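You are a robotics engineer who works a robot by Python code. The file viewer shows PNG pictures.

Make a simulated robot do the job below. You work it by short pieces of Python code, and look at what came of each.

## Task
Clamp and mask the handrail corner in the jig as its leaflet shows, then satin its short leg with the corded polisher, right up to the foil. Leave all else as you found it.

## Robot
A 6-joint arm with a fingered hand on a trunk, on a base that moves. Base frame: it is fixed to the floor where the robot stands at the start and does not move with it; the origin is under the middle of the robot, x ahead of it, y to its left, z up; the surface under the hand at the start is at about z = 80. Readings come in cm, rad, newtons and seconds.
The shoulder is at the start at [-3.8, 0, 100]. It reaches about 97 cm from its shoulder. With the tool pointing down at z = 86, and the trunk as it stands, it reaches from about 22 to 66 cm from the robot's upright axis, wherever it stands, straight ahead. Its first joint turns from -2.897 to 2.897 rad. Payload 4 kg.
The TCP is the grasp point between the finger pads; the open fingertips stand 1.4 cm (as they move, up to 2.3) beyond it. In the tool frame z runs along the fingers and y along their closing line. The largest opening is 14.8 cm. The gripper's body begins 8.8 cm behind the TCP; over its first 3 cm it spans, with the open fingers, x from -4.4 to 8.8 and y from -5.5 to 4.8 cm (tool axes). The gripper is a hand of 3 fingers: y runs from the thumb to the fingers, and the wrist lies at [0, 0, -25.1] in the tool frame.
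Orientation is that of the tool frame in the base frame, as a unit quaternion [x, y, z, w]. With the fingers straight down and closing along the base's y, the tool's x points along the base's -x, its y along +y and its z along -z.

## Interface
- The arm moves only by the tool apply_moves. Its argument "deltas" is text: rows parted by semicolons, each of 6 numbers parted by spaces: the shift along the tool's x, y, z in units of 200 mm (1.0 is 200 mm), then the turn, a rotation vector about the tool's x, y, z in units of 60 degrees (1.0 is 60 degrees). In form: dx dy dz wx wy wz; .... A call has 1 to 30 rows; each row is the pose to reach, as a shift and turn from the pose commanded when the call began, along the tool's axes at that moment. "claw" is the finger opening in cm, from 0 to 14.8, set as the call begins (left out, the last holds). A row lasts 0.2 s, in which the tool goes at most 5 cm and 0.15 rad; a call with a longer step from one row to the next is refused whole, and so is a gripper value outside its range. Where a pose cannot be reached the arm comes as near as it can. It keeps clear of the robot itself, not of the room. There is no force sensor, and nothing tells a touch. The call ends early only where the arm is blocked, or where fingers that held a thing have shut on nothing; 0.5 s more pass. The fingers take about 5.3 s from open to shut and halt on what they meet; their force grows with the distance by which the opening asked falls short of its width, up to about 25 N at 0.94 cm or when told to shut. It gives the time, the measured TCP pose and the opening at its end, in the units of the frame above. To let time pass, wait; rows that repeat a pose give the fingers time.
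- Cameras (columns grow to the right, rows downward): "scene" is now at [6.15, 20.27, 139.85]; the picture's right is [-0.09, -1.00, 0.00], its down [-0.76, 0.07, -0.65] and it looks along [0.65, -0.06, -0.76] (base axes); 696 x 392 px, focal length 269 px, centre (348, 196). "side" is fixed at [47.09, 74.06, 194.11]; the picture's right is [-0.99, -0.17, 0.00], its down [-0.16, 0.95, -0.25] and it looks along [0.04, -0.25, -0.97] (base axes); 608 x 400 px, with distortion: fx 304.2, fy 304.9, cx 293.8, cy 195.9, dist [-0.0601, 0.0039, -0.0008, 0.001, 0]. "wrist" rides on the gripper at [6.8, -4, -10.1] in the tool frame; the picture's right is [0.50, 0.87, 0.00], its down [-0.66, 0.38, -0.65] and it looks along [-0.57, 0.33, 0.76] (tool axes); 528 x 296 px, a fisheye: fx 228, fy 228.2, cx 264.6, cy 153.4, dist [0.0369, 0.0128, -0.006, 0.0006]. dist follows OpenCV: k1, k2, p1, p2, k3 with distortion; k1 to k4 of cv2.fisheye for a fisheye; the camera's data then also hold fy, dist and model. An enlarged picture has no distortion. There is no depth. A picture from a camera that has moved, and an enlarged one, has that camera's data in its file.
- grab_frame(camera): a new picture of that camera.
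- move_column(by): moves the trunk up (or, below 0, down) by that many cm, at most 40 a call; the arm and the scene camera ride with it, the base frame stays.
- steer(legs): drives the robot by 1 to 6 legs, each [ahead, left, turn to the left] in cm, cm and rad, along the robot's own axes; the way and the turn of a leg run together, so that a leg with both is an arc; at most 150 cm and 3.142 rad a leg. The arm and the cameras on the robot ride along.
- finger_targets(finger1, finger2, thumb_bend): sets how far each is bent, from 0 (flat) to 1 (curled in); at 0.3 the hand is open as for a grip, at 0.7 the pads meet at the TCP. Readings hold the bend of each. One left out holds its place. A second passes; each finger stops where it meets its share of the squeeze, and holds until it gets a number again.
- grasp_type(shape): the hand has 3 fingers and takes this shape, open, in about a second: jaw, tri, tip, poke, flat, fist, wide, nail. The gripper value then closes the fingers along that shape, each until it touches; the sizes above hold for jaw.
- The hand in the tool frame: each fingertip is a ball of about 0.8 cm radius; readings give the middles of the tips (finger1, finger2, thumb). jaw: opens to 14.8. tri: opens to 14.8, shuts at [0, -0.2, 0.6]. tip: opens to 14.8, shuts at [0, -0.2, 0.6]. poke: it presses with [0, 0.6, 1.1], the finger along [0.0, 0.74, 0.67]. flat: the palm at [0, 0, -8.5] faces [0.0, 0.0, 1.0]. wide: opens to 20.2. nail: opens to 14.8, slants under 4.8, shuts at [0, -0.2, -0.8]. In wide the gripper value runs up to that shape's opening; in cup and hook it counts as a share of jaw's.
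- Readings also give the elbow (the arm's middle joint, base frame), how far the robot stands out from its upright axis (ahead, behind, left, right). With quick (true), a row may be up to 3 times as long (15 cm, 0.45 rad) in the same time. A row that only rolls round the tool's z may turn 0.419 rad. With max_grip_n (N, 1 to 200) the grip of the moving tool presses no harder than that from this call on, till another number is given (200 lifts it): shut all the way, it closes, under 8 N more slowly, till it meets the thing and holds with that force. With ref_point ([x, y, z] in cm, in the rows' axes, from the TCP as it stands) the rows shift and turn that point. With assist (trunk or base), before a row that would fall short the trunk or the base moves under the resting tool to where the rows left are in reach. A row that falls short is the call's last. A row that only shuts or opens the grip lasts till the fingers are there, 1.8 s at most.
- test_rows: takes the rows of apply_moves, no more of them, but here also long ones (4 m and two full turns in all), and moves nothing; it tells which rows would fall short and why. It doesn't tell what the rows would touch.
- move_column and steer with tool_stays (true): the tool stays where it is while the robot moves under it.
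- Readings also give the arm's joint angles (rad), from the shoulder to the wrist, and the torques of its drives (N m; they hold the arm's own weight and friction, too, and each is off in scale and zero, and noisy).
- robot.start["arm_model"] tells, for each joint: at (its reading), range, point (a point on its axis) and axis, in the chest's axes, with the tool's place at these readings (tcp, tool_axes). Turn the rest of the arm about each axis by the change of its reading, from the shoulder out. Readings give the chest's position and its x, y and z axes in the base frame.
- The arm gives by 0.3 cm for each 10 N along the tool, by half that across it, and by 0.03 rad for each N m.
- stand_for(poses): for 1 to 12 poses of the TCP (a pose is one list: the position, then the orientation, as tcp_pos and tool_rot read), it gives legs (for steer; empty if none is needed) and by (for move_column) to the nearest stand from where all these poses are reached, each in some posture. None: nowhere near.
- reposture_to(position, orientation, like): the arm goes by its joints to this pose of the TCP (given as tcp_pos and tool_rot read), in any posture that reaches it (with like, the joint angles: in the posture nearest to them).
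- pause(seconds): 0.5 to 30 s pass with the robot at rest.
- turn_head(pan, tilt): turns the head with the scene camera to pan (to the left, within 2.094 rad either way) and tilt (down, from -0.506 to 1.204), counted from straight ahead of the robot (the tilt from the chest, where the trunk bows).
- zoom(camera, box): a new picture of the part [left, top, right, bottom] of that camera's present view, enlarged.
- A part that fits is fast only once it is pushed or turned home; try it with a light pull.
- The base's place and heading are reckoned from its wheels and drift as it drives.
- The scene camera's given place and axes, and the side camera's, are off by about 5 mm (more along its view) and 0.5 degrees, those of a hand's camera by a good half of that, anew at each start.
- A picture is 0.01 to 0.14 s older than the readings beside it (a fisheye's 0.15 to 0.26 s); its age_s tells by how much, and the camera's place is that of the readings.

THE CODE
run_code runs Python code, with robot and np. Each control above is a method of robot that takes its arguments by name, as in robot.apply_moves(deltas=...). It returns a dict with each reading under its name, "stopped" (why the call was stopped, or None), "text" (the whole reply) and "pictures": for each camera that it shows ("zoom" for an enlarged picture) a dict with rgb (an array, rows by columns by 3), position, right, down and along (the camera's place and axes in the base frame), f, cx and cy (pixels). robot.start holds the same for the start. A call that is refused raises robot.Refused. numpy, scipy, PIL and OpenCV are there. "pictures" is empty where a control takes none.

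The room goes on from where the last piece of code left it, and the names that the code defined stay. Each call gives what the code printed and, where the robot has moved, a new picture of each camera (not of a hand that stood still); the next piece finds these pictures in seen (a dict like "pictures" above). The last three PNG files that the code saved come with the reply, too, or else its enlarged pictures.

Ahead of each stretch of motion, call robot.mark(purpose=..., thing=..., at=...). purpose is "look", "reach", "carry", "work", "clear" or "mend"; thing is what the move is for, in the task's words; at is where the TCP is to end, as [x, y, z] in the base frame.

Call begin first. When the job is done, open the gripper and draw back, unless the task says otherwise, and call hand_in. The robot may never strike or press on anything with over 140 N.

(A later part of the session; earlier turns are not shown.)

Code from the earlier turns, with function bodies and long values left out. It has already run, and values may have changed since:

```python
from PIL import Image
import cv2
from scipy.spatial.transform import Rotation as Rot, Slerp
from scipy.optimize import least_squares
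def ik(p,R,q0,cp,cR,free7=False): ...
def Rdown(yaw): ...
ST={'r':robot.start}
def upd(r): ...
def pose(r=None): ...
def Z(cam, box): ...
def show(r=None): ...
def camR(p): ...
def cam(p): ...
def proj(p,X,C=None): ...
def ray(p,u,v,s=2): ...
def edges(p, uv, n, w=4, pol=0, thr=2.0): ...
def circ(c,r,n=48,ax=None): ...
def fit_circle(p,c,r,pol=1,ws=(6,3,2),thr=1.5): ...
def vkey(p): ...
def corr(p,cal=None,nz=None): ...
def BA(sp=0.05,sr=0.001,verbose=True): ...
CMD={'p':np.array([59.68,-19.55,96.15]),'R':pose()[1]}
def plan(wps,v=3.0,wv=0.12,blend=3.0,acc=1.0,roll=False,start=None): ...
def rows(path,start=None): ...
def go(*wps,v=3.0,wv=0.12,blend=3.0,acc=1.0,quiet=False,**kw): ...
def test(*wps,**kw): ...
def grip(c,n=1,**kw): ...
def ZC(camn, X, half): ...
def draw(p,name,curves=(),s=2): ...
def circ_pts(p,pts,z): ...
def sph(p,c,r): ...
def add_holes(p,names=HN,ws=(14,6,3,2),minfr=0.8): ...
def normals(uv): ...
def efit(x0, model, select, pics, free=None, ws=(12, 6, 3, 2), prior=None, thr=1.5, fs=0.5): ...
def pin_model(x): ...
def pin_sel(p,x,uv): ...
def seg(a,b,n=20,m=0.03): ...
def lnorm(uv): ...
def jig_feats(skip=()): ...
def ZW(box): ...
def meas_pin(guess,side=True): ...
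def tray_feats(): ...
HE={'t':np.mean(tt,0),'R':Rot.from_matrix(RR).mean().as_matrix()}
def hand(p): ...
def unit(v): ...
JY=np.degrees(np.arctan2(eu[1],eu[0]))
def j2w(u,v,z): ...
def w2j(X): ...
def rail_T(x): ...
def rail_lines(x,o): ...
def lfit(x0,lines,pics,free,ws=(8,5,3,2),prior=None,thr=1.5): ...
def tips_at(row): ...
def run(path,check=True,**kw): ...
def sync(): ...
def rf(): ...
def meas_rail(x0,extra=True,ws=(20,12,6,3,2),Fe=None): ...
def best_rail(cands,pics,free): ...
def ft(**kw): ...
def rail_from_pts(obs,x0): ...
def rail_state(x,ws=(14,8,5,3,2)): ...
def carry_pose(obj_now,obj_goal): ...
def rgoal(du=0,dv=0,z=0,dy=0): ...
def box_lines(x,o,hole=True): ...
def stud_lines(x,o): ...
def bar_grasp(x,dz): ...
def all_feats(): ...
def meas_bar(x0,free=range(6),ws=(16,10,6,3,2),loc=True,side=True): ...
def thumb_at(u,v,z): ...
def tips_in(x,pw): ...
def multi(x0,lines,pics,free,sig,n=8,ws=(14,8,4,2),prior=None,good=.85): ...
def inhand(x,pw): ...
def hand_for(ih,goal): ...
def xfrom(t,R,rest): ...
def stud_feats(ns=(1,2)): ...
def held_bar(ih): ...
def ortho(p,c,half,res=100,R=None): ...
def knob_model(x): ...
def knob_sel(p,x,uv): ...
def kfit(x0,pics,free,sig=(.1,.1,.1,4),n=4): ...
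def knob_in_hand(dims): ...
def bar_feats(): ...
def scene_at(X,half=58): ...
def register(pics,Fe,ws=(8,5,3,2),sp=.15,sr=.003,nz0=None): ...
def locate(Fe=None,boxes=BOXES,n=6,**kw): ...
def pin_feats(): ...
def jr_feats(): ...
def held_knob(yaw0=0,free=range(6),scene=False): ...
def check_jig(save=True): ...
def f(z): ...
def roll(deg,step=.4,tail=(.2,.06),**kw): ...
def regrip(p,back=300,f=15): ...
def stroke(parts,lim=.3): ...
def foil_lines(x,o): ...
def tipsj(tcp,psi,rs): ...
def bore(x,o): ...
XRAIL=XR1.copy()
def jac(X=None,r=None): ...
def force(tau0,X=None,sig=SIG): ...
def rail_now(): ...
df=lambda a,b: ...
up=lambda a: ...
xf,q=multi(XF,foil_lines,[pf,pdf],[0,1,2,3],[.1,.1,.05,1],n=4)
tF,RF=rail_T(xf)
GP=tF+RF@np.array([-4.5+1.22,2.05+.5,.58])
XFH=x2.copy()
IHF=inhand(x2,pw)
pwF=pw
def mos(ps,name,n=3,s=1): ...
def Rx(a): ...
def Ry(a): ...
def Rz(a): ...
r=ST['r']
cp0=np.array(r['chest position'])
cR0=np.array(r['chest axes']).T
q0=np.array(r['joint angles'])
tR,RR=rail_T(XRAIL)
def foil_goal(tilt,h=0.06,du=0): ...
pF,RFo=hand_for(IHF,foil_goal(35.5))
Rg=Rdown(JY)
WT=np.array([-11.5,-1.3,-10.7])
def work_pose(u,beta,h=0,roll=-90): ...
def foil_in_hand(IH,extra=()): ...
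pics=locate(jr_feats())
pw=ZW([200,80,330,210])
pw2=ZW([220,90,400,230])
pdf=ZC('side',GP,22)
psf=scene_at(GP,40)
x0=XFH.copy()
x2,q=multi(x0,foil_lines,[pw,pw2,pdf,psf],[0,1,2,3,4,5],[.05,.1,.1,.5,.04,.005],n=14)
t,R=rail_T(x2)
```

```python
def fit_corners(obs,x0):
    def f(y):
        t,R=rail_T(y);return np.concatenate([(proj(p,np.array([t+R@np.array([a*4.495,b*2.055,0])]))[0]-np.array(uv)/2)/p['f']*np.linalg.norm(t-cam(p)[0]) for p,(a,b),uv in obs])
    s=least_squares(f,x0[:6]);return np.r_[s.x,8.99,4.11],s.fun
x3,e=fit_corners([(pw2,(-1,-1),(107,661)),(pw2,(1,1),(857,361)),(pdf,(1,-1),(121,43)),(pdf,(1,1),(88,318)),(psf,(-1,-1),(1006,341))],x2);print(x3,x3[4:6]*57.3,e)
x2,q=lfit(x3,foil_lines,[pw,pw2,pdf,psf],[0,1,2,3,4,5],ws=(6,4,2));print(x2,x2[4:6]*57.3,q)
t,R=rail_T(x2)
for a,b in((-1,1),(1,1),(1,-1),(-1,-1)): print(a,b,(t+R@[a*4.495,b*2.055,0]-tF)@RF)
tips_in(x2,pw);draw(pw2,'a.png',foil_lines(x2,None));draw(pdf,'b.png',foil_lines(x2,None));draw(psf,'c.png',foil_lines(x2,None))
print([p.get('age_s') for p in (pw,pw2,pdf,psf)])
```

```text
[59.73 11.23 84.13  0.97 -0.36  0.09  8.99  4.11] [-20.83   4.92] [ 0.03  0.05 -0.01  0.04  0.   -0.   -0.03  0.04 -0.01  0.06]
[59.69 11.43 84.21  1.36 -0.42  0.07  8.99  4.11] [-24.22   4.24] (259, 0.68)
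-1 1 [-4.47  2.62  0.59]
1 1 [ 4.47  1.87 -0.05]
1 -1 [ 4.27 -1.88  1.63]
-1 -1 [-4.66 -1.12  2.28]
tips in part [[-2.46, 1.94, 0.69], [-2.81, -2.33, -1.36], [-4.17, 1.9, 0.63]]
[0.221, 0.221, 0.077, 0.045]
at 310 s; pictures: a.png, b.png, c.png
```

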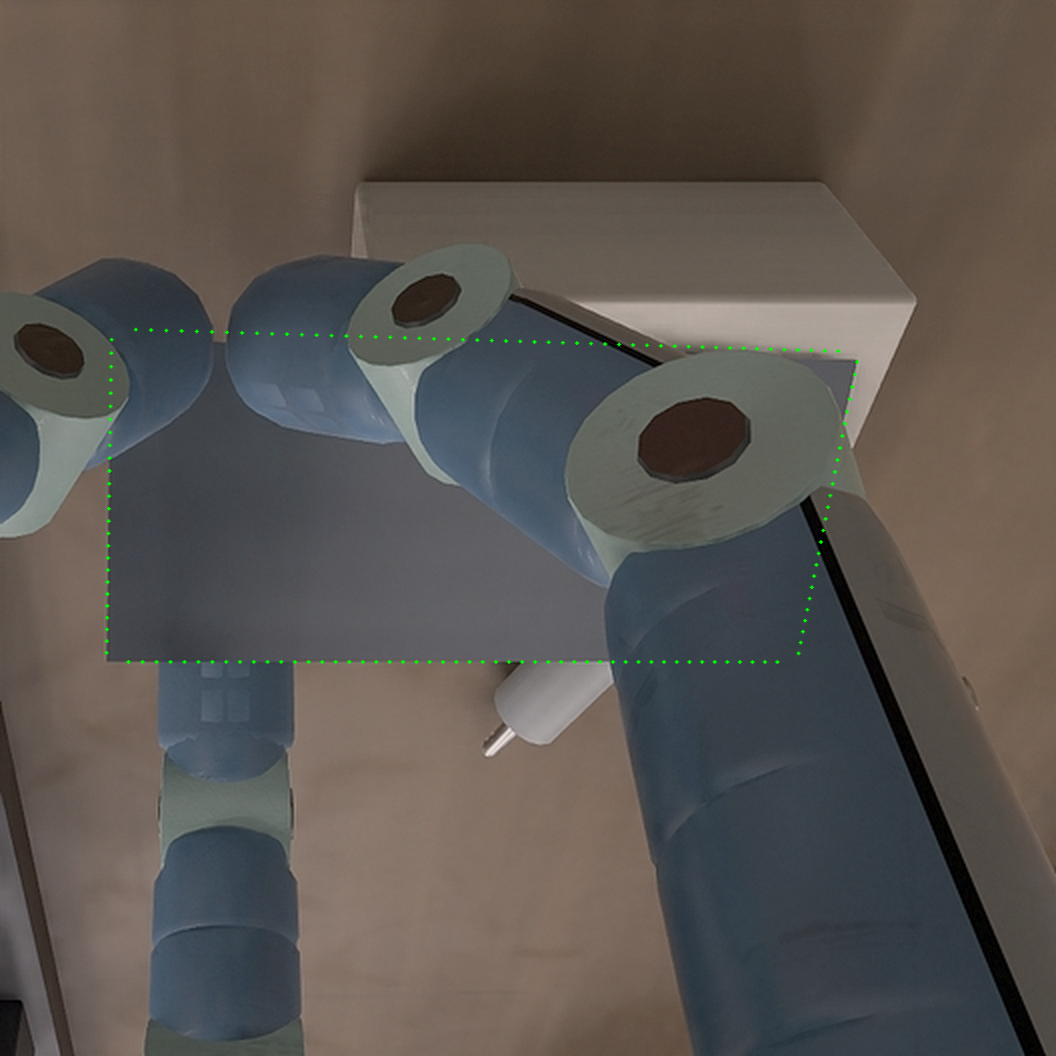

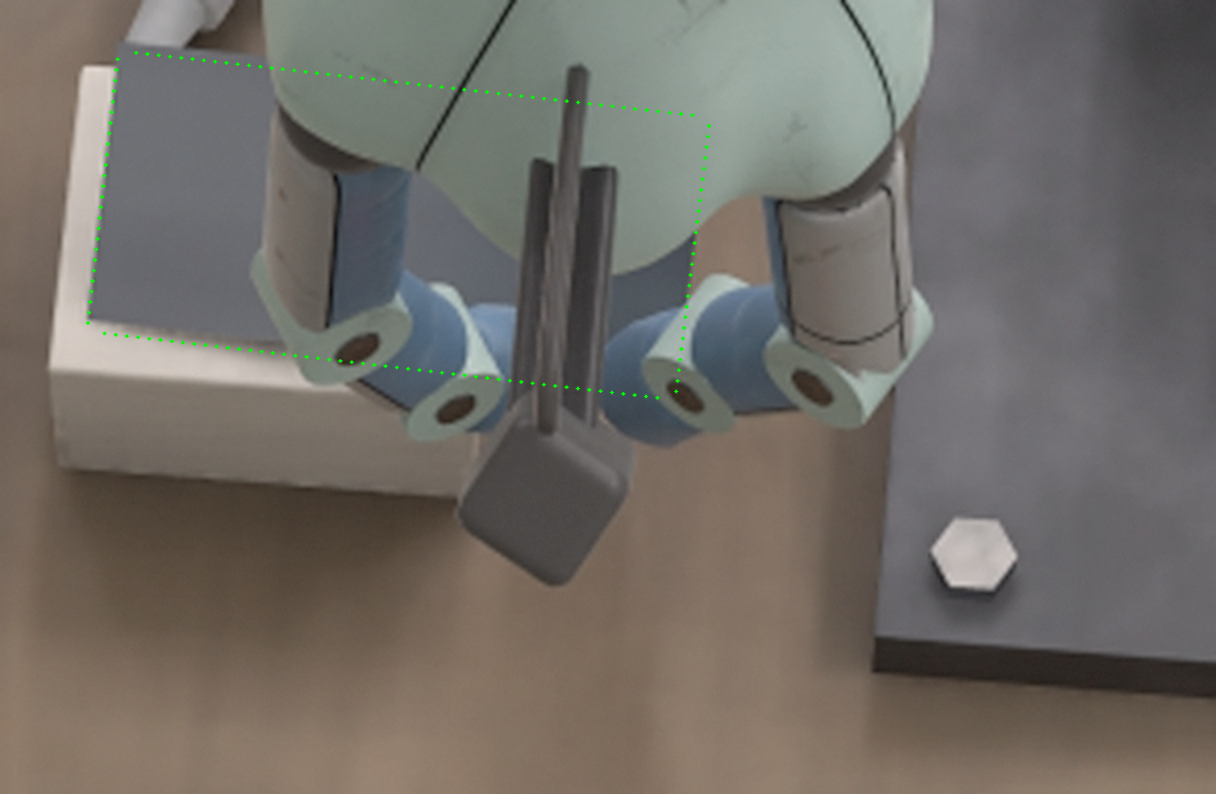

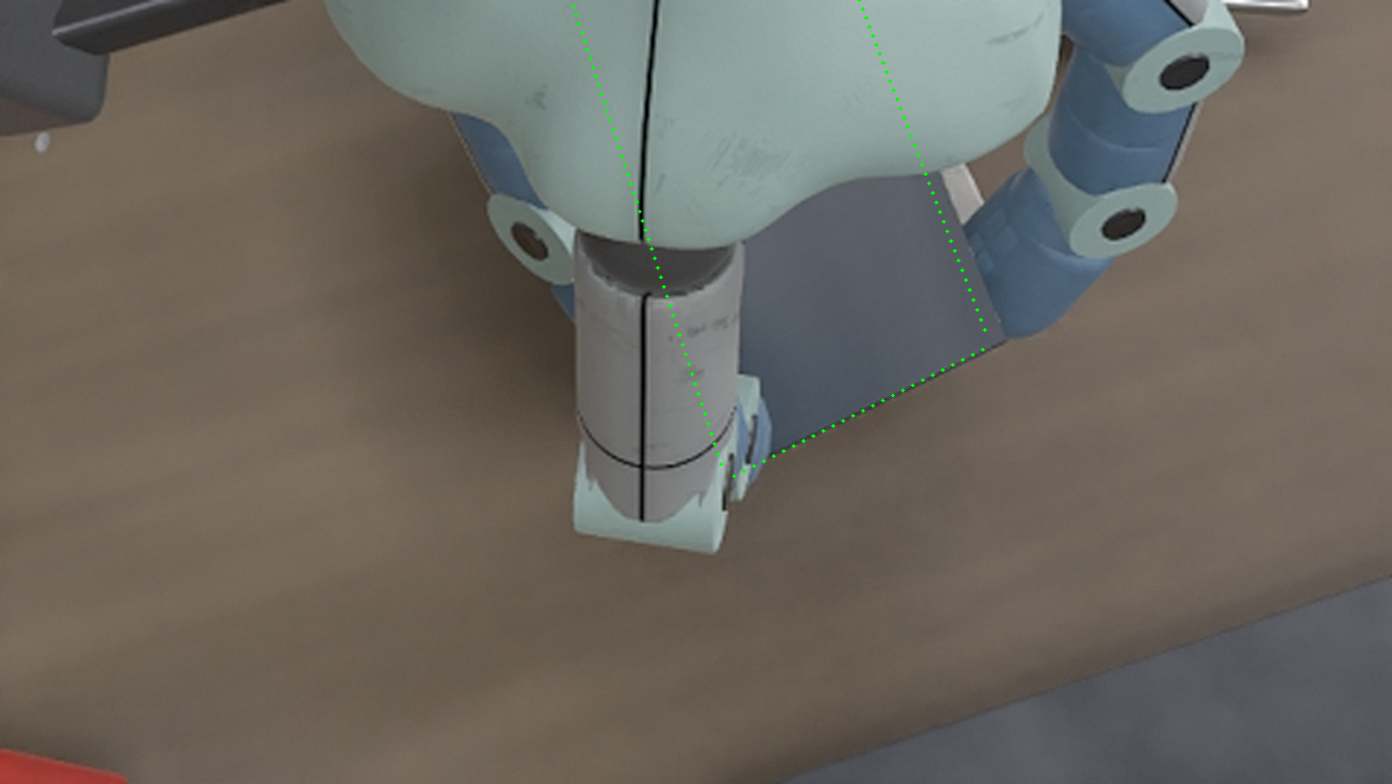

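```python
robot.mark(purpose='mend',thing='foil',at=GP.tolist())
ft(finger2=.415)
def foil_now(x0,free=(0,1,2,3),c=None,sig=(.15,.3,.03,3),n=14,Fe=None):
    global pw,pw2,pdf,psf
    c=GP if c is None else c
    pics=locate(jr_feats() if Fe is None else Fe);print('hand-cmd',hand(pics[0])[0]-CMD['p'])
    pw=ZW([200,80,330,210]);pw2=ZW([220,90,400,230]);pdf=ZC('side',c,22);psf=scene_at(c,40)
    x,q=multi(x0,foil_lines,[pw,pw2,pdf,psf],list(free),list(sig),n=n);print(x,x[4:6]*57.3,q)
    tips_in(x,pw);draw(pw2,'a.png',foil_lines(x,None));draw(pdf,'b.png',foil_lines(x,None));draw(psf,'c.png',foil_lines(x,None));return x
x4=foil_now(xf)
```

```text
t 310.8 tcp [56.56 12.97 84.96] yaw -114.50 zax [-0.0017, -0.0011, -1.0] w 0.22 stopped None
  q [-0.257, 0.202, 0.0, 2.012, -0.075, 0.74, 0.738] tau [-0.14, -15.4, -0.38, -5.81, 0.08, -0.02, 0.1] 
  bend [0.69, 0.42, 0.68] tips [[0.78, 0.49, 0.59], [-5.25, 2.97, 0.6], [0.0, -1.03, 0.5]] chest [11.11, 2.41, 100.7]
locate [-0.0792, -0.1746, -0.0796, -0.0034, 0.0006, 0.0012] 404 0.76
hand-cmd [ 0.1   0.05 -0.1 ]
[59.57 11.37 83.06 -2.54  0.    0.    8.99  4.11] [0. 0.] (313, 0.68)
tips in part [[-2.44, 1.99, 1.28], [-2.41, -4.53, 1.29], [-4.14, 1.83, 1.37]]
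at 311 s; pictures: scene, wrist, side, a.png, b.png, c.png
```

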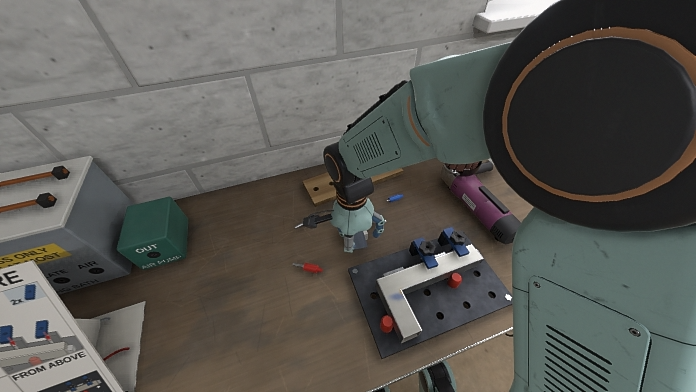

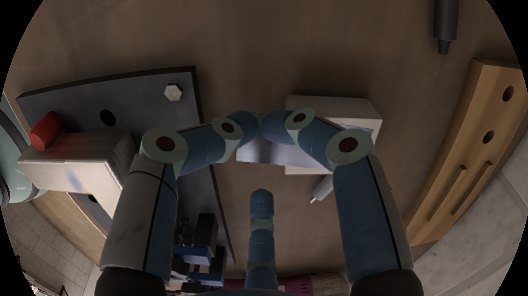

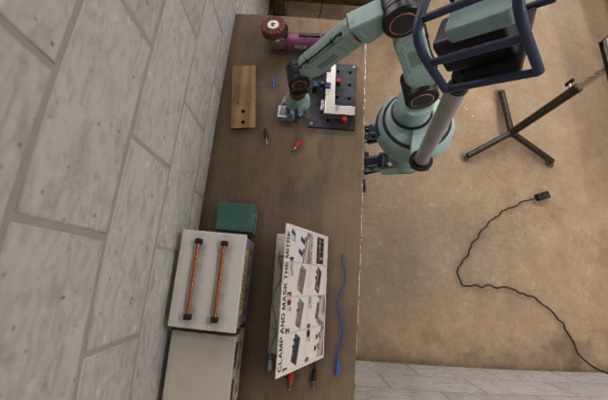

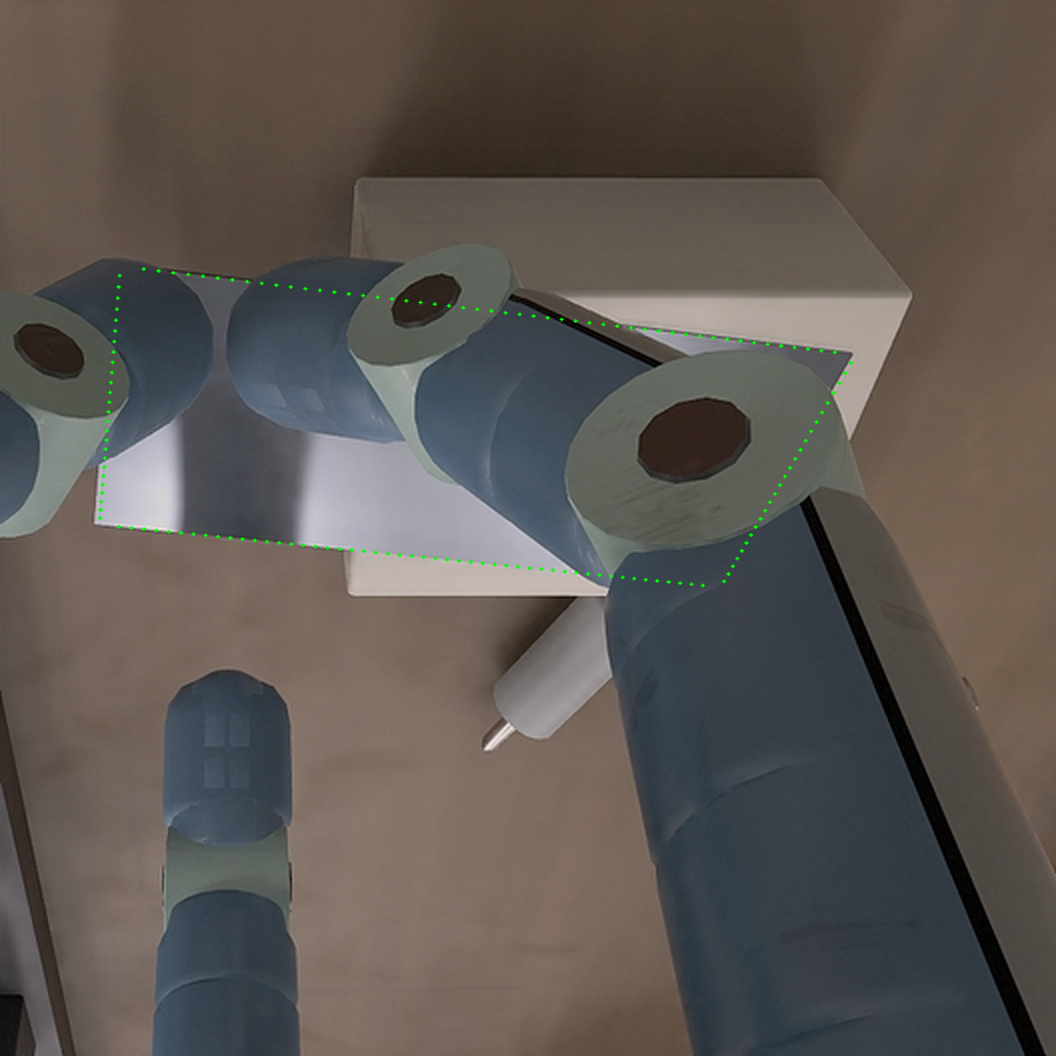

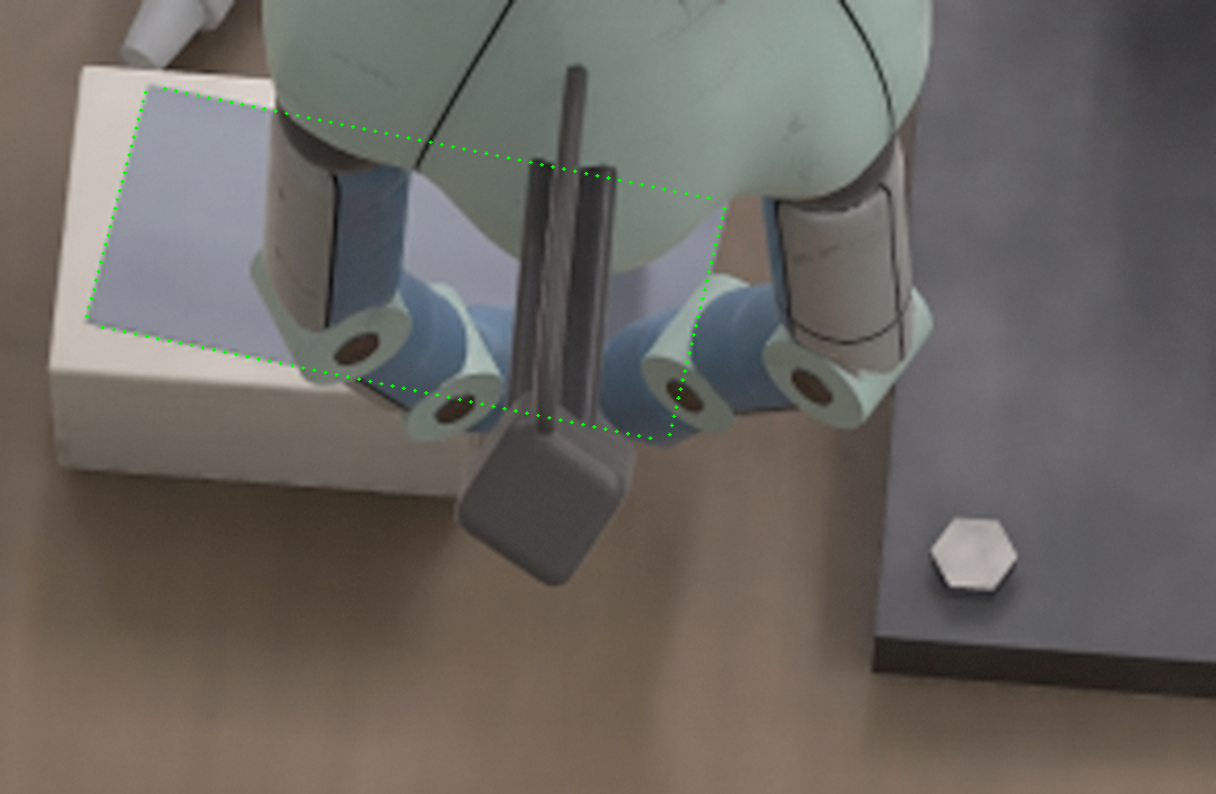

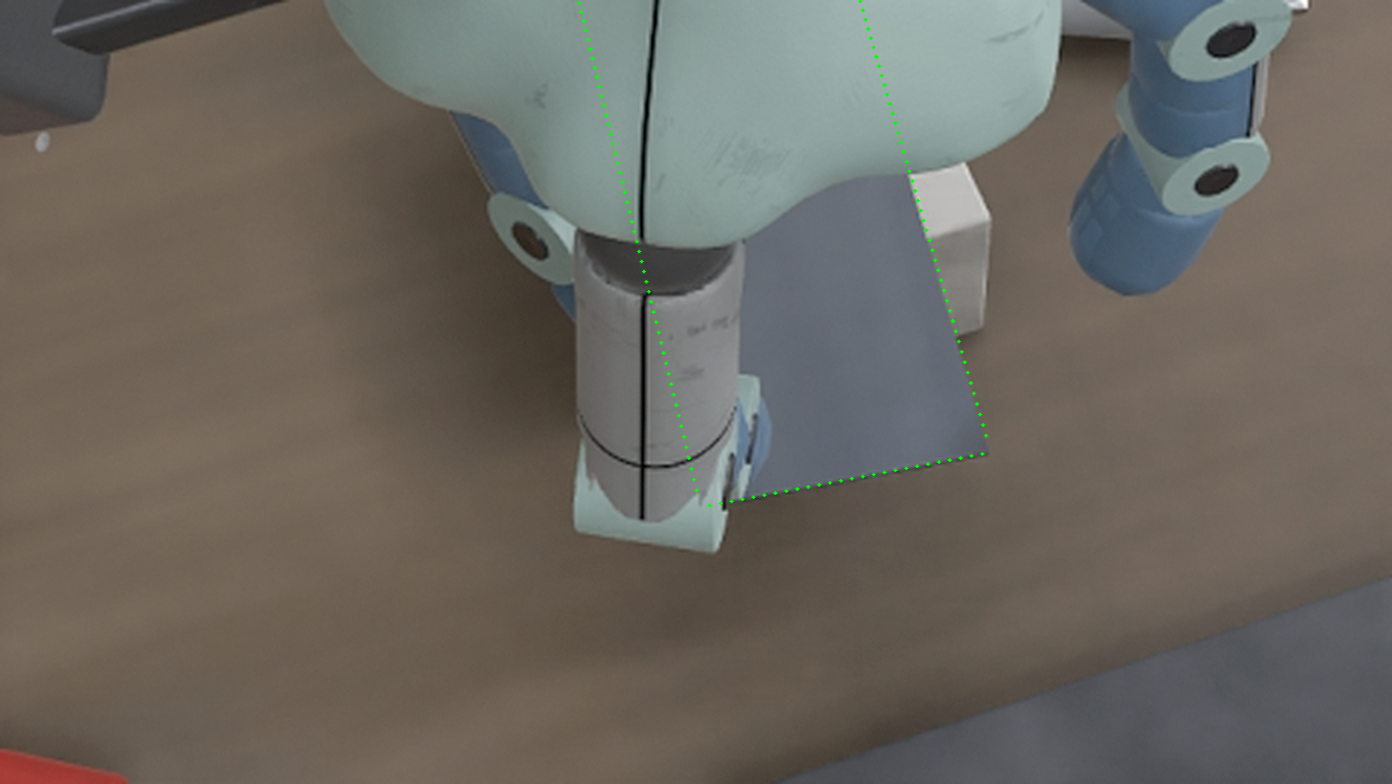

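```python
g=robot.grab_frame(camera='wrist')['pictures']['wrist']
def fish_ray(u,v):
    K=np.array([[g['f'],0,g['cx']],[0,g.get('fy',g['f']),g['cy']],[0,0,1]]);xy=cv2.fisheye.undistortPoints(np.array([[[u+.5,v+.5]]],float),K,np.array(g['dist']))[0,0]
    d=HE['R']@np.r_[xy,1];return d/np.linalg.norm(d)
rad={'th':np.array([0,-1.,0]),'f1':np.array([.866,.5,0]),'f2':np.array([-.866,.5,0])}
def pin(f,uv,off):
    n=np.cross([0,0,1],rad[f]);n*=np.sign(n@HE['t']);d=fish_ray(*uv);X=HE['t']+d*(off-n@HE['t'])/(n@d);return np.array([X@rad[f],X[2]])
for rt,th,f1 in ((1.0,((229,128),(164,145)),((300,117),(348,146))),(3.1,((191,113),(125,135)),((340,101),(390,136))),(5.0,((161,102),(98,134)),((372,91),(417,133))),(5.55,((150,98),(93,134)),((381,88),(422,134)))):
    for f,(a,b) in (('th',th),('f1',f1)):
        D_=pin(f,a,.8);M_=pin(f,b,.92);T_=np.array([rt,.6])
        print(rt,f,'distal',D_,'mid',M_,'len',np.linalg.norm(T_-D_).round(2),np.linalg.norm(D_-M_).round(2),'slant',np.degrees(np.arctan2(D_[0]-T_[0],T_[1]-D_[1])).round(1),np.degrees(np.arctan2(M_[0]-D_[0],D_[1]-M_[1])).round(1))
th,Rh=hand(pw);c=th+Rh@(rad['f2']*6.5+[0,0,-1])
p=scene_at(c,25);Rm=np.c_[[0,0,1],-Rh@rad['f2'],np.cross([0,0,1],-Rh@rad['f2'])]
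im=ortho(p,c,3.5,140,Rm);im=(255*(im/255.)**.7).astype(np.uint8);cv2.circle(im,(int(490+(6.03-6.5)*140),int(490+1.6*140)),int(.8*140),(0,255,0),1);Image.fromarray(im).save('a.png')
T_=th+Rh@np.array(ST['r']['fingertips'][1]);d=(T_-cam(p)[0]);d/=np.linalg.norm(d);e1=np.cross(d,[0,0,1]);e1/=np.linalg.norm(e1);e2=np.cross(d,e1)
ball=lambda T,p,r=.8:(lambda d:(lambda e1:T+r*(np.outer(np.cos(np.linspace(0,6.28,40)),e1)+np.outer(np.sin(np.linspace(0,6.28,40)),np.cross(d,e1))))(np.cross(d,[0,0,1.])/np.linalg.norm(np.cross(d,[0,0,1.]))))((T-cam(p)[0])/np.linalg.norm(T-cam(p)[0]))
draw(p,'b.png',[ball(T_,p)]);draw(pw2,'c.png',[ball(th+Rh@np.array(t),pw2) for t in ST['r']['fingertips']])
```

```text
1.0 th distal [ 2.15 -1.34] mid [ 4.44 -4.13] len 2.25 3.61 slant 30.6 39.4
1.0 f1 distal [ 2.67 -0.8 ] mid [ 4.18 -4.06] len 2.18 3.6 slant 50.0 24.9
3.1 th distal [ 4.04 -1.47] mid [ 5.84 -4.43] len 2.27 3.46 slant 24.5 31.4
3.1 f1 distal [ 4.72 -0.98] mid [ 5.67 -4.43] len 2.26 3.58 slant 45.8 15.4
5.0 th distal [ 5.48 -1.62] mid [ 6.67 -4.88] len 2.27 3.48 slant 12.2 20.0
5.0 f1 distal [ 6.24 -1.3 ] mid [ 6.52 -4.81] len 2.26 3.52 slant 33.1 4.7
5.55 th distal [ 6.01 -1.67] mid [ 6.82 -4.98] len 2.32 3.4 slant 11.3 13.8
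5.55 f1 distal [ 6.66 -1.37] mid [ 6.64 -4.94] len 2.26 3.57 slant 29.5 -0.3
at 311 s; pictures: a.png, b.png, c.png
```

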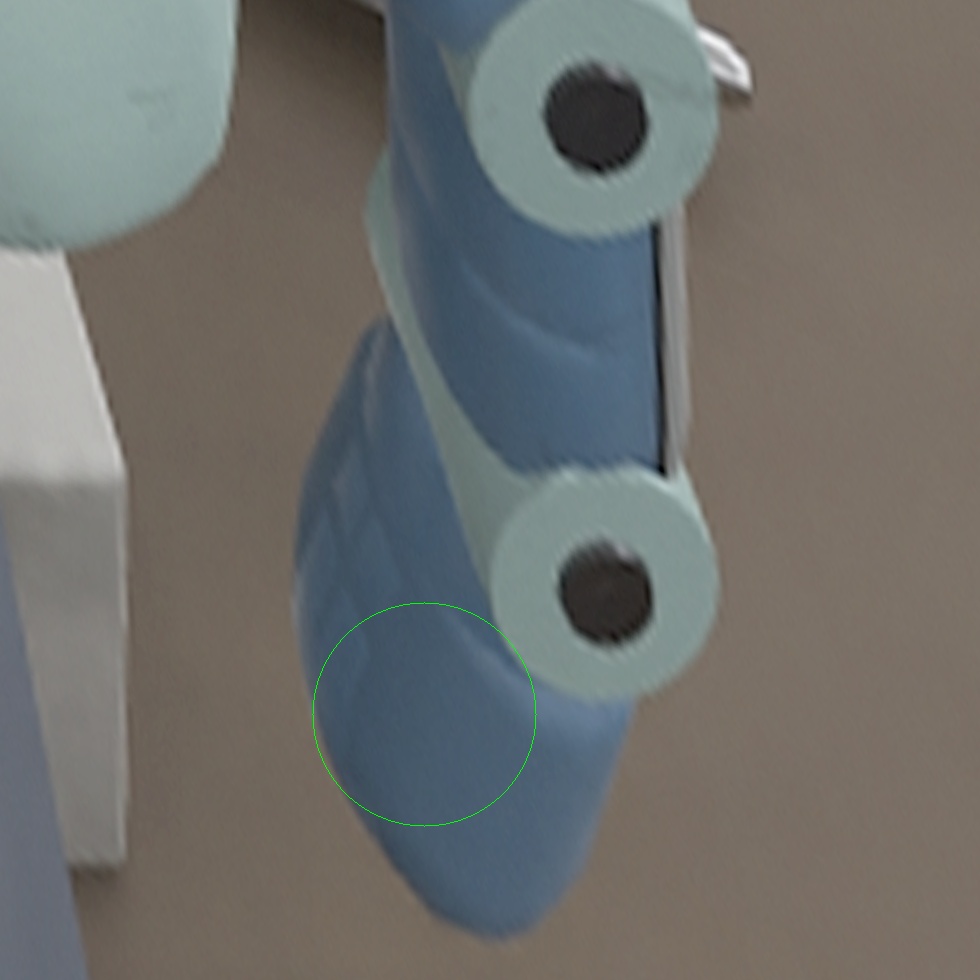

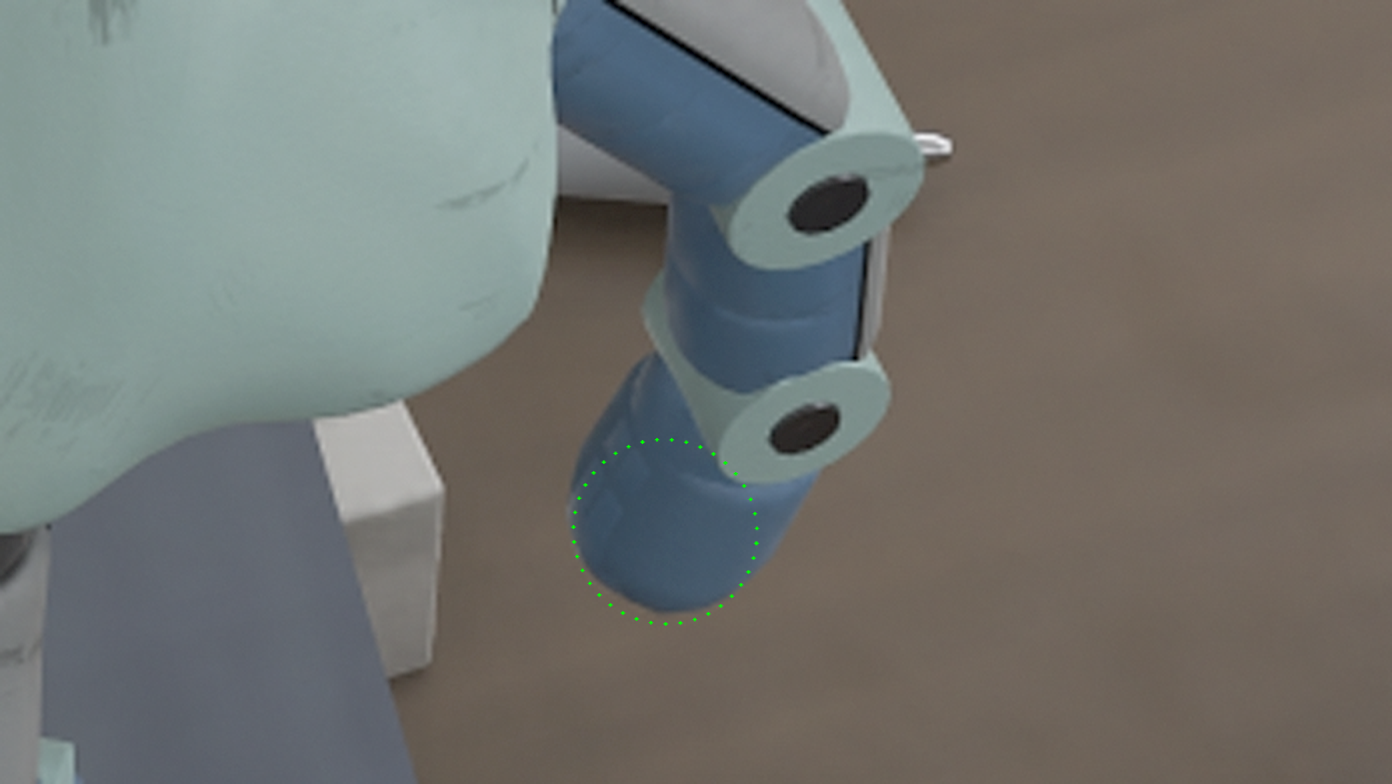

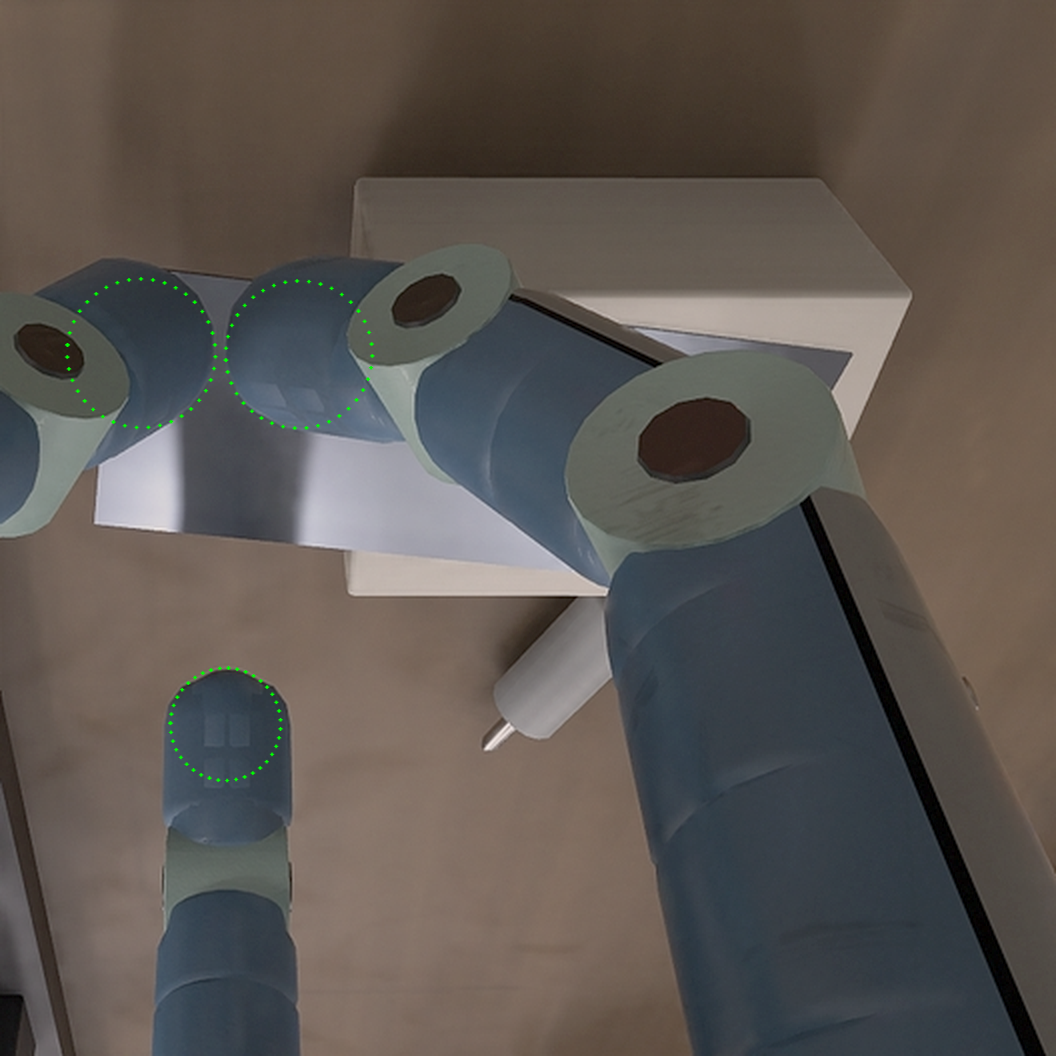

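```python
tF,RF=rail_T(x4)
GP=tF+RF@np.array([-4.5+1.3,2.055+.45,.56]);RGP=Rdown(x4[3])
IHp=(RGP.T@(tF-GP),RGP.T@RF);pF,RFo=hand_for(IHp,foil_goal(0));print(w2j(pF),pF)
print('pick',ik(GP,RGP,[-.25,.2,0,2,0,.7,-1.2],cp0,cR0))
for dx,dy in ((0,-10),(-6,-12),(-9,-12),(-9,-15),(-12,-15)):
    cp=cp0+[dx,dy,0];print('base',dx,dy)
    q,e=ik(pF,RFo,[-.25,0,0,2.3,0,.6,-2.9],cp,cR0,free7=True);print(' foil',q,round(e,2))
    qp,e=ik(np.array([61,-22.5,81.6]),Rg,[.4,.5,0,1.5,0,.9,-2],cp,cR0);print(' pick',qp,round(e,2))
    for b in (30,50):
      for u in (-12.5,-4):
        p,R=work_pose(u,b);q,e=ik(p,R,[-.6,0,0,2.3,-1.5,1.7,0],cp,cR0);print(' work',b,u,p,q,round(e,2))
```

```text
[0.67 8.99 4.62] [42.19  2.38 85.87]
pick (array([-0.28,  0.23,  0.  ,  2.02, -0.08,  0.7 , -1.18]), np.float64(2.6546266313794773e-13))
base 0 -10
 foil [-0.37 -0.1   0.    2.45 -0.12  0.61 -2.78] 0.0
 pick [ 0.32  0.38  0.    1.84  0.09  0.74 -2.05] 0.0
 work 30 -12.5 [24.24 -4.62 94.63] [-1.28  0.54  0.    2.52 -0.4   1.67 -0.36] 0.0
 work 30 -4 [32.69 -3.69 94.63] [-1.05  0.52  0.    2.4  -0.65  1.77 -0.46] 0.0
 work 50 -12.5 [26.44 -4.38 97.98] [-1.23  0.42  0.    2.51 -0.46  1.79 -0.77] 0.0
 work 50 -4 [34.89 -3.45 97.98] [-1.01  0.42  0.    2.37 -0.7   1.87 -0.9 ] 0.0
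base -6 -12
 foil [-0.36  0.03  0.    2.26 -0.11  0.67 -2.8 ] 0.0
 pick [ 0.25  0.48  0.    1.63  0.07  0.84 -1.95] 0.0
 work 30 -12.5 [24.24 -4.62 94.63] [-1.12  0.53  0.    2.4  -0.56  1.77 -0.44] 0.0
 work 30 -4 [32.69 -3.69 94.63] [-0.94  0.55  0.    2.24 -0.78  1.85 -0.57] 0.0
 work 50 -12.5 [26.44 -4.38 97.98] [-1.09  0.43  0.    2.38 -0.62  1.87 -0.87] 0.0
 work 50 -4 [34.89 -3.45 97.98] [-0.91  0.47  0.    2.21 -0.83  1.92 -1.02] 0.0
base -9 -12
 foil [-0.33  0.09  0.    2.17 -0.1   0.7  -2.84] 0.0
 pick [ 0.24  0.55  0.    1.51  0.06  0.9  -1.93] 0.0
 work 30 -12.5 [24.24 -4.62 94.63] [-1.05  0.53  0.    2.36 -0.65  1.79 -0.48] 0.0
 work 30 -4 [32.69 -3.69 94.63] [-0.88  0.56  0.    2.18 -0.85  1.87 -0.62] 0.0
 work 50 -12.5 [26.44 -4.38 97.98] [-1.01  0.44  0.    2.33 -0.7   1.88 -0.92] 0.0
 work 50 -4 [34.89 -3.45 97.98] [-0.85  0.48  0.    2.14 -0.9   1.93 -1.07] 0.0
base -9 -15
 foil [-0.41  0.12  0.    2.13 -0.12  0.71 -2.76] 0.0
 pick [ 0.18  0.53  0.    1.53  0.05  0.89 -1.87] 0.0
 work 30 -12.5 [24.24 -4.62 94.63] [-1.09  0.56  0.    2.28 -0.61  1.84 -0.5 ] 0.0
 work 30 -4 [32.69 -3.69 94.63] [-0.92  0.59  0.    2.11 -0.81  1.91 -0.65] 0.0
 work 50 -12.5 [26.44 -4.38 97.98] [-1.06  0.47  0.    2.25 -0.67  1.93 -0.93] 0.0
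 work 50 -4 [34.89 -3.45 97.98] [-0.9   0.52  0.    2.06 -0.87  1.98 -1.09] 0.0
base -12 -15
 foil [-0.38  0.17  0.    2.04 -0.11  0.75 -2.8 ] 0.0
 pick [ 0.17  0.6   0.    1.39  0.04  0.95 -1.86] 0.0
 work 30 -12.5 [24.24 -4.62 94.63] [-1.02  0.56  0.    2.23 -0.69  1.86 -0.55] 0.0
 work 30 -4 [32.69 -3.69 94.63] [-0.87  0.6   0.    2.04 -0.88  1.93 -0.7 ] 0.0
 work 50 -12.5 [26.44 -4.38 97.98] [-0.99  0.48  0.    2.2  -0.75  1.94 -0.98] 0.0
 work 50 -4 [34.89 -3.45 97.98] [-0.85  0.54  0.    2.   -0.93  1.98 -1.15] 0.0
at 311 s; pictures: none, as the robot has not moved
```

```python
robot.mark(purpose='mend',thing='foil',at=GP.tolist())
go((GP+[0,0,2.8],-95),(GP+[0,0.1,3.0],-60),v=1.5,wv=.14,acc=.8)
ft(finger1=.692,finger2=.692,thumb_bend=.415)
go((GP+[0,0.1,2.6],-30),(GP+[0,0.1,1.3],x4[3]),v=1.5,wv=.14,acc=.6,max_grip_n=4)
x4=foil_now(x4,sig=(.05,.05,.03,.5),n=4)
```

```text
t 313.0 tcp [56.66 14.04 86.68] yaw -59.90 zax [0.0035, -0.002, -1.0] w 0.22 stopped None
  q [-0.286, 0.182, 0.0, 1.99, -0.084, 0.78, -0.185] tau [-0.14, -14.78, -0.48, -6.27, 0.08, 0.0, 0.09] 
  bend [0.69, 0.41, 0.68] tips [[0.78, 0.49, 0.59], [-5.31, 3.08, 0.6], [0.0, -1.03, 0.5]] chest [11.1, 2.41, 100.7]
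  meas-cmd [ 0.18 -0.07  0.06] [-0.002, -0.0035, 0.0017]
t 314.2 tcp [56.67 14.04 86.68] yaw -60.00 zax [0.0035, -0.002, -1.0] w 2.7 stopped None
  q [-0.286, 0.182, 0.0, 1.99, -0.084, 0.78, -0.183] tau [-0.25, -15.1, -0.43, -6.1, 0.07, 0.0, 0.1] 
  bend [0.69, 0.49, 0.58] tips [[0.78, 0.49, 0.59], [-3.88, 2.27, 1.0], [-0.03, -3.57, 0.9]] chest [11.11, 2.41, 100.7]
t 316.7 tcp [56.64 14.21 85.03] yaw -2.64 zax [-0.002, -0.002, -1.0] w 5.38 stopped None
  q [-0.283, 0.213, 0.0, 2.0, -0.08, 0.742, -1.187] tau [-0.3, -15.89, -0.23, -5.83, 0.04, 0.01, 0.16] 
  bend [0.69, 0.58, 0.42] tips [[0.78, 0.49, 0.59], [-2.36, 1.38, 1.07], [0.01, -6.4, 0.7]] chest [11.11, 2.41, 100.7]
  meas-cmd [0.16 0.1  0.11] [-0.002, 0.002, -0.0017]
locate [0.1706, 0.0931, -0.1062, 0.0016, 0.0009, -0.0007] 177 0.71
hand-cmd [ 0.11  0.14 -0.08]
[59.54 11.39 83.03 -2.72  0.    0.    8.99  4.11] [0. 0.] (308, 0.66)
tips in part [[-3.86, 3.21, 1.21], [-0.72, 4.11, 0.73], [-3.08, -3.68, 1.09]]
at 317 s; pictures: scene, wrist, side, a.png, b.png, c.png
```

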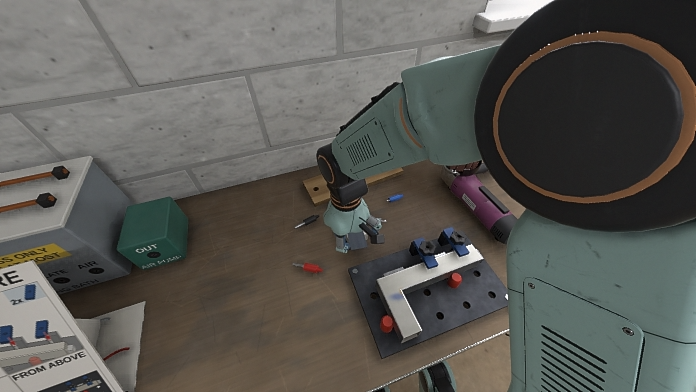

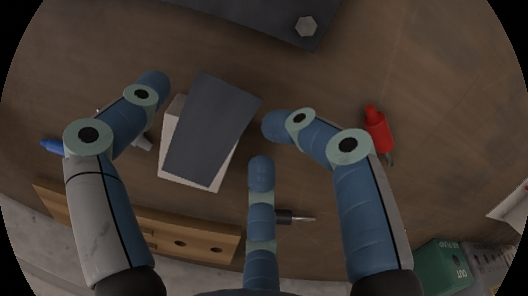

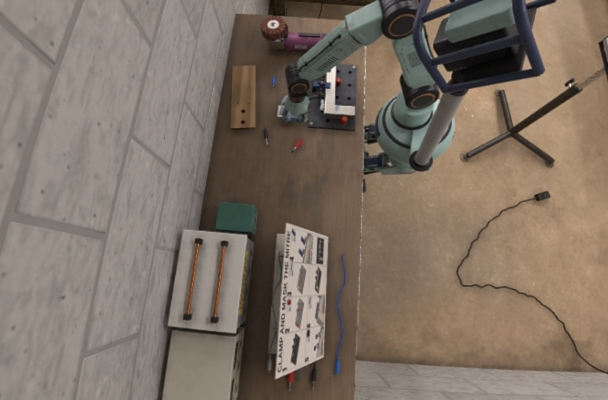

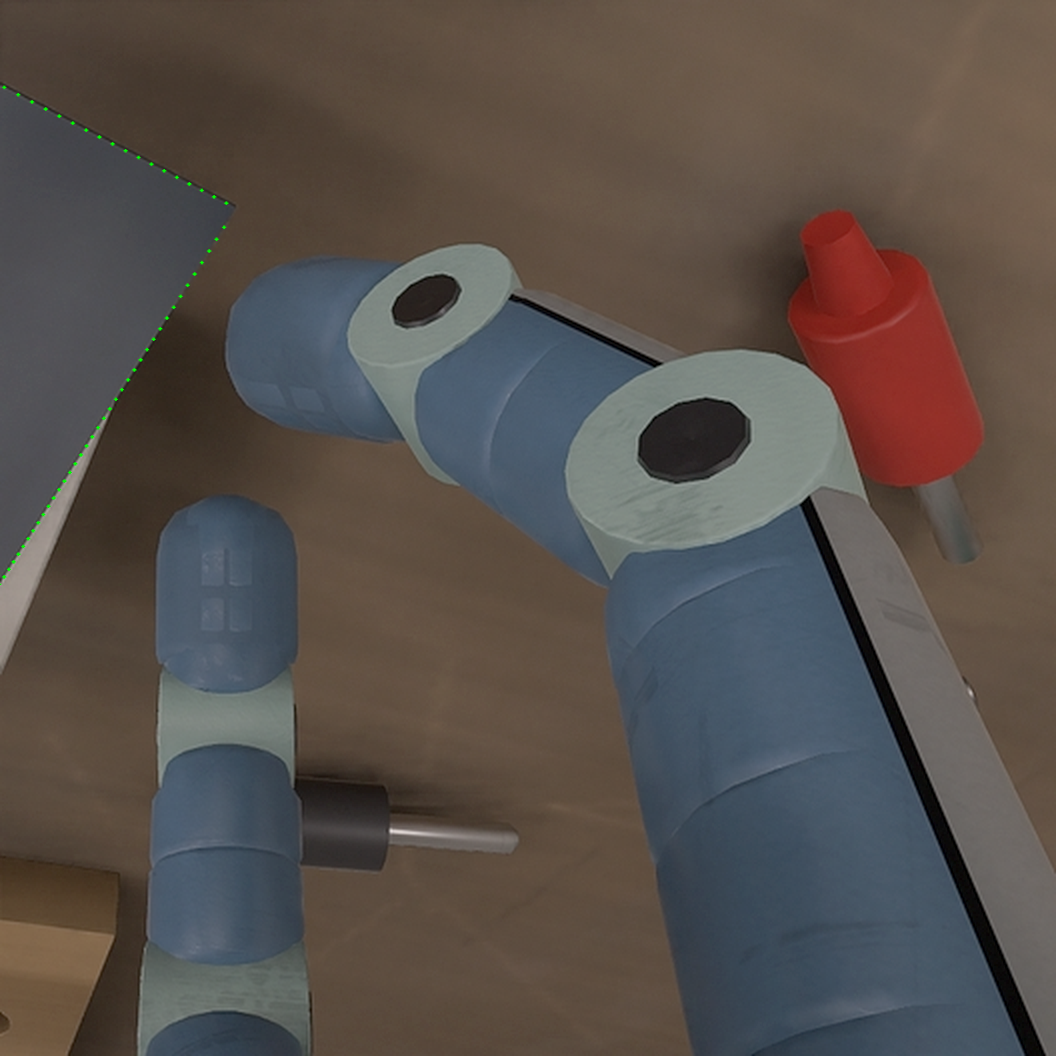

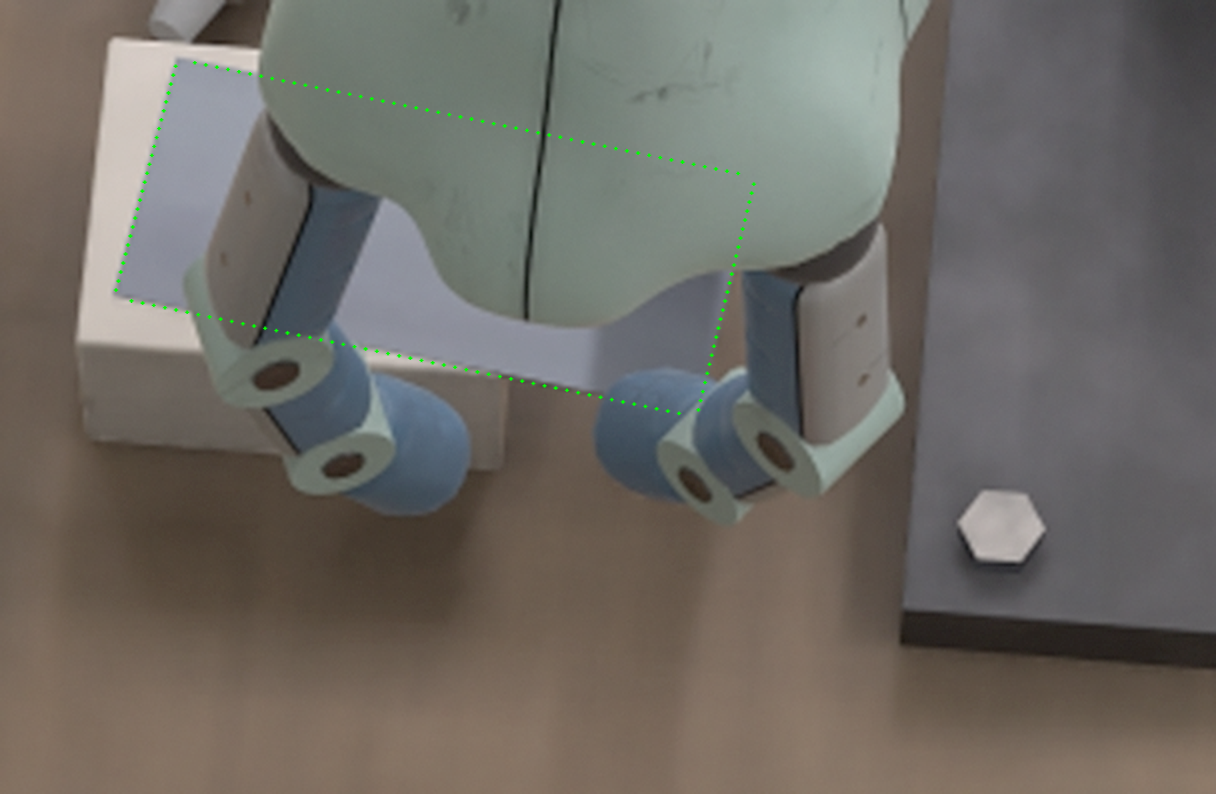

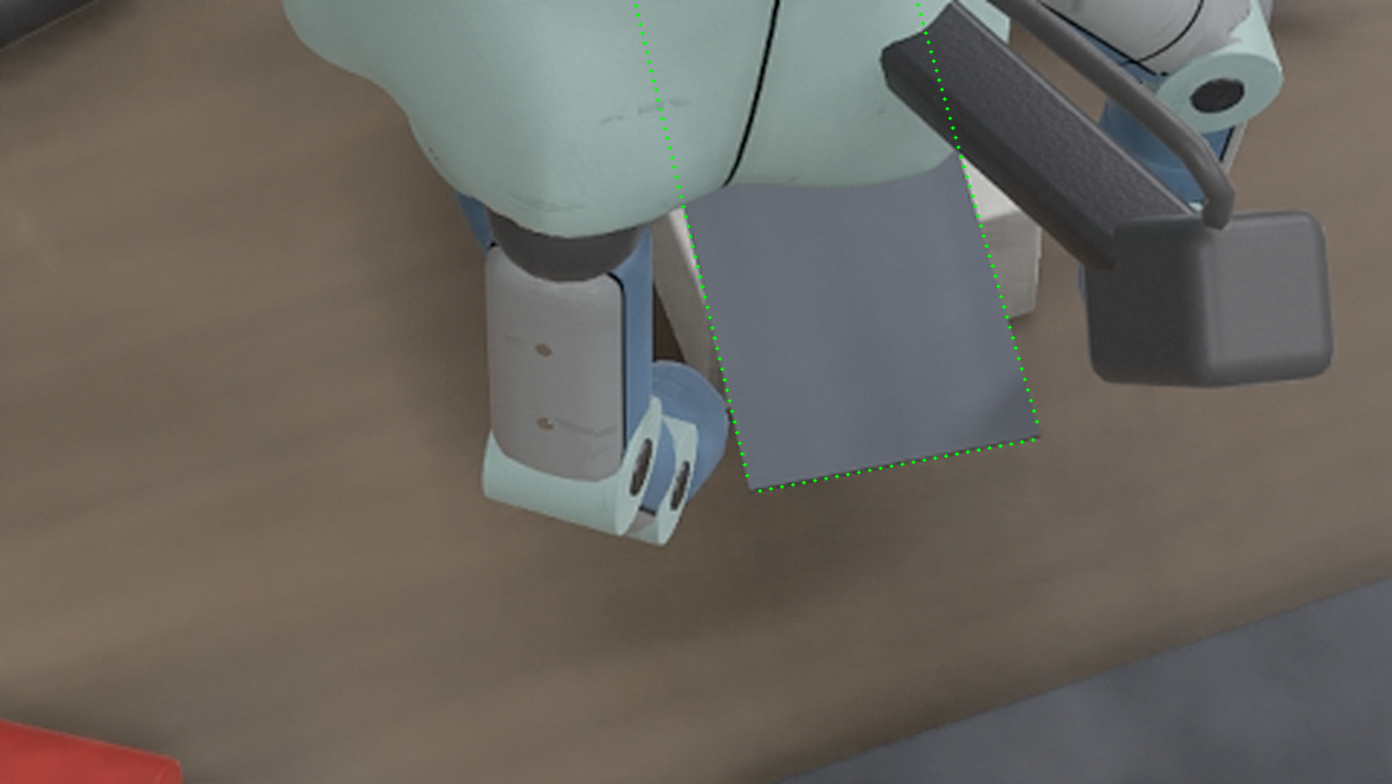

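```python
ft(finger2=.692,thumb_bend=.44)
pw=ZW([200,80,330,210]);draw(pw,'a.png')
```

```text
t 318.0 tcp [56.65 14.21 85.04] yaw -2.75 zax [-0.002, -0.002, -1.0] w 4.67 stopped None
  q [-0.283, 0.213, 0.0, 2.0, -0.08, 0.742, -1.187] tau [-0.05, -15.53, -0.53, -5.82, 0.05, 0.03, 0.13] 
  bend [0.69, 0.64, 0.44] tips [[0.78, 0.49, 0.59], [-1.55, 0.95, 0.84], [0.0, -5.61, 0.62]] chest [11.11, 2.41, 100.7]
at 318 s; pictures: scene, wrist, side, a.png
```

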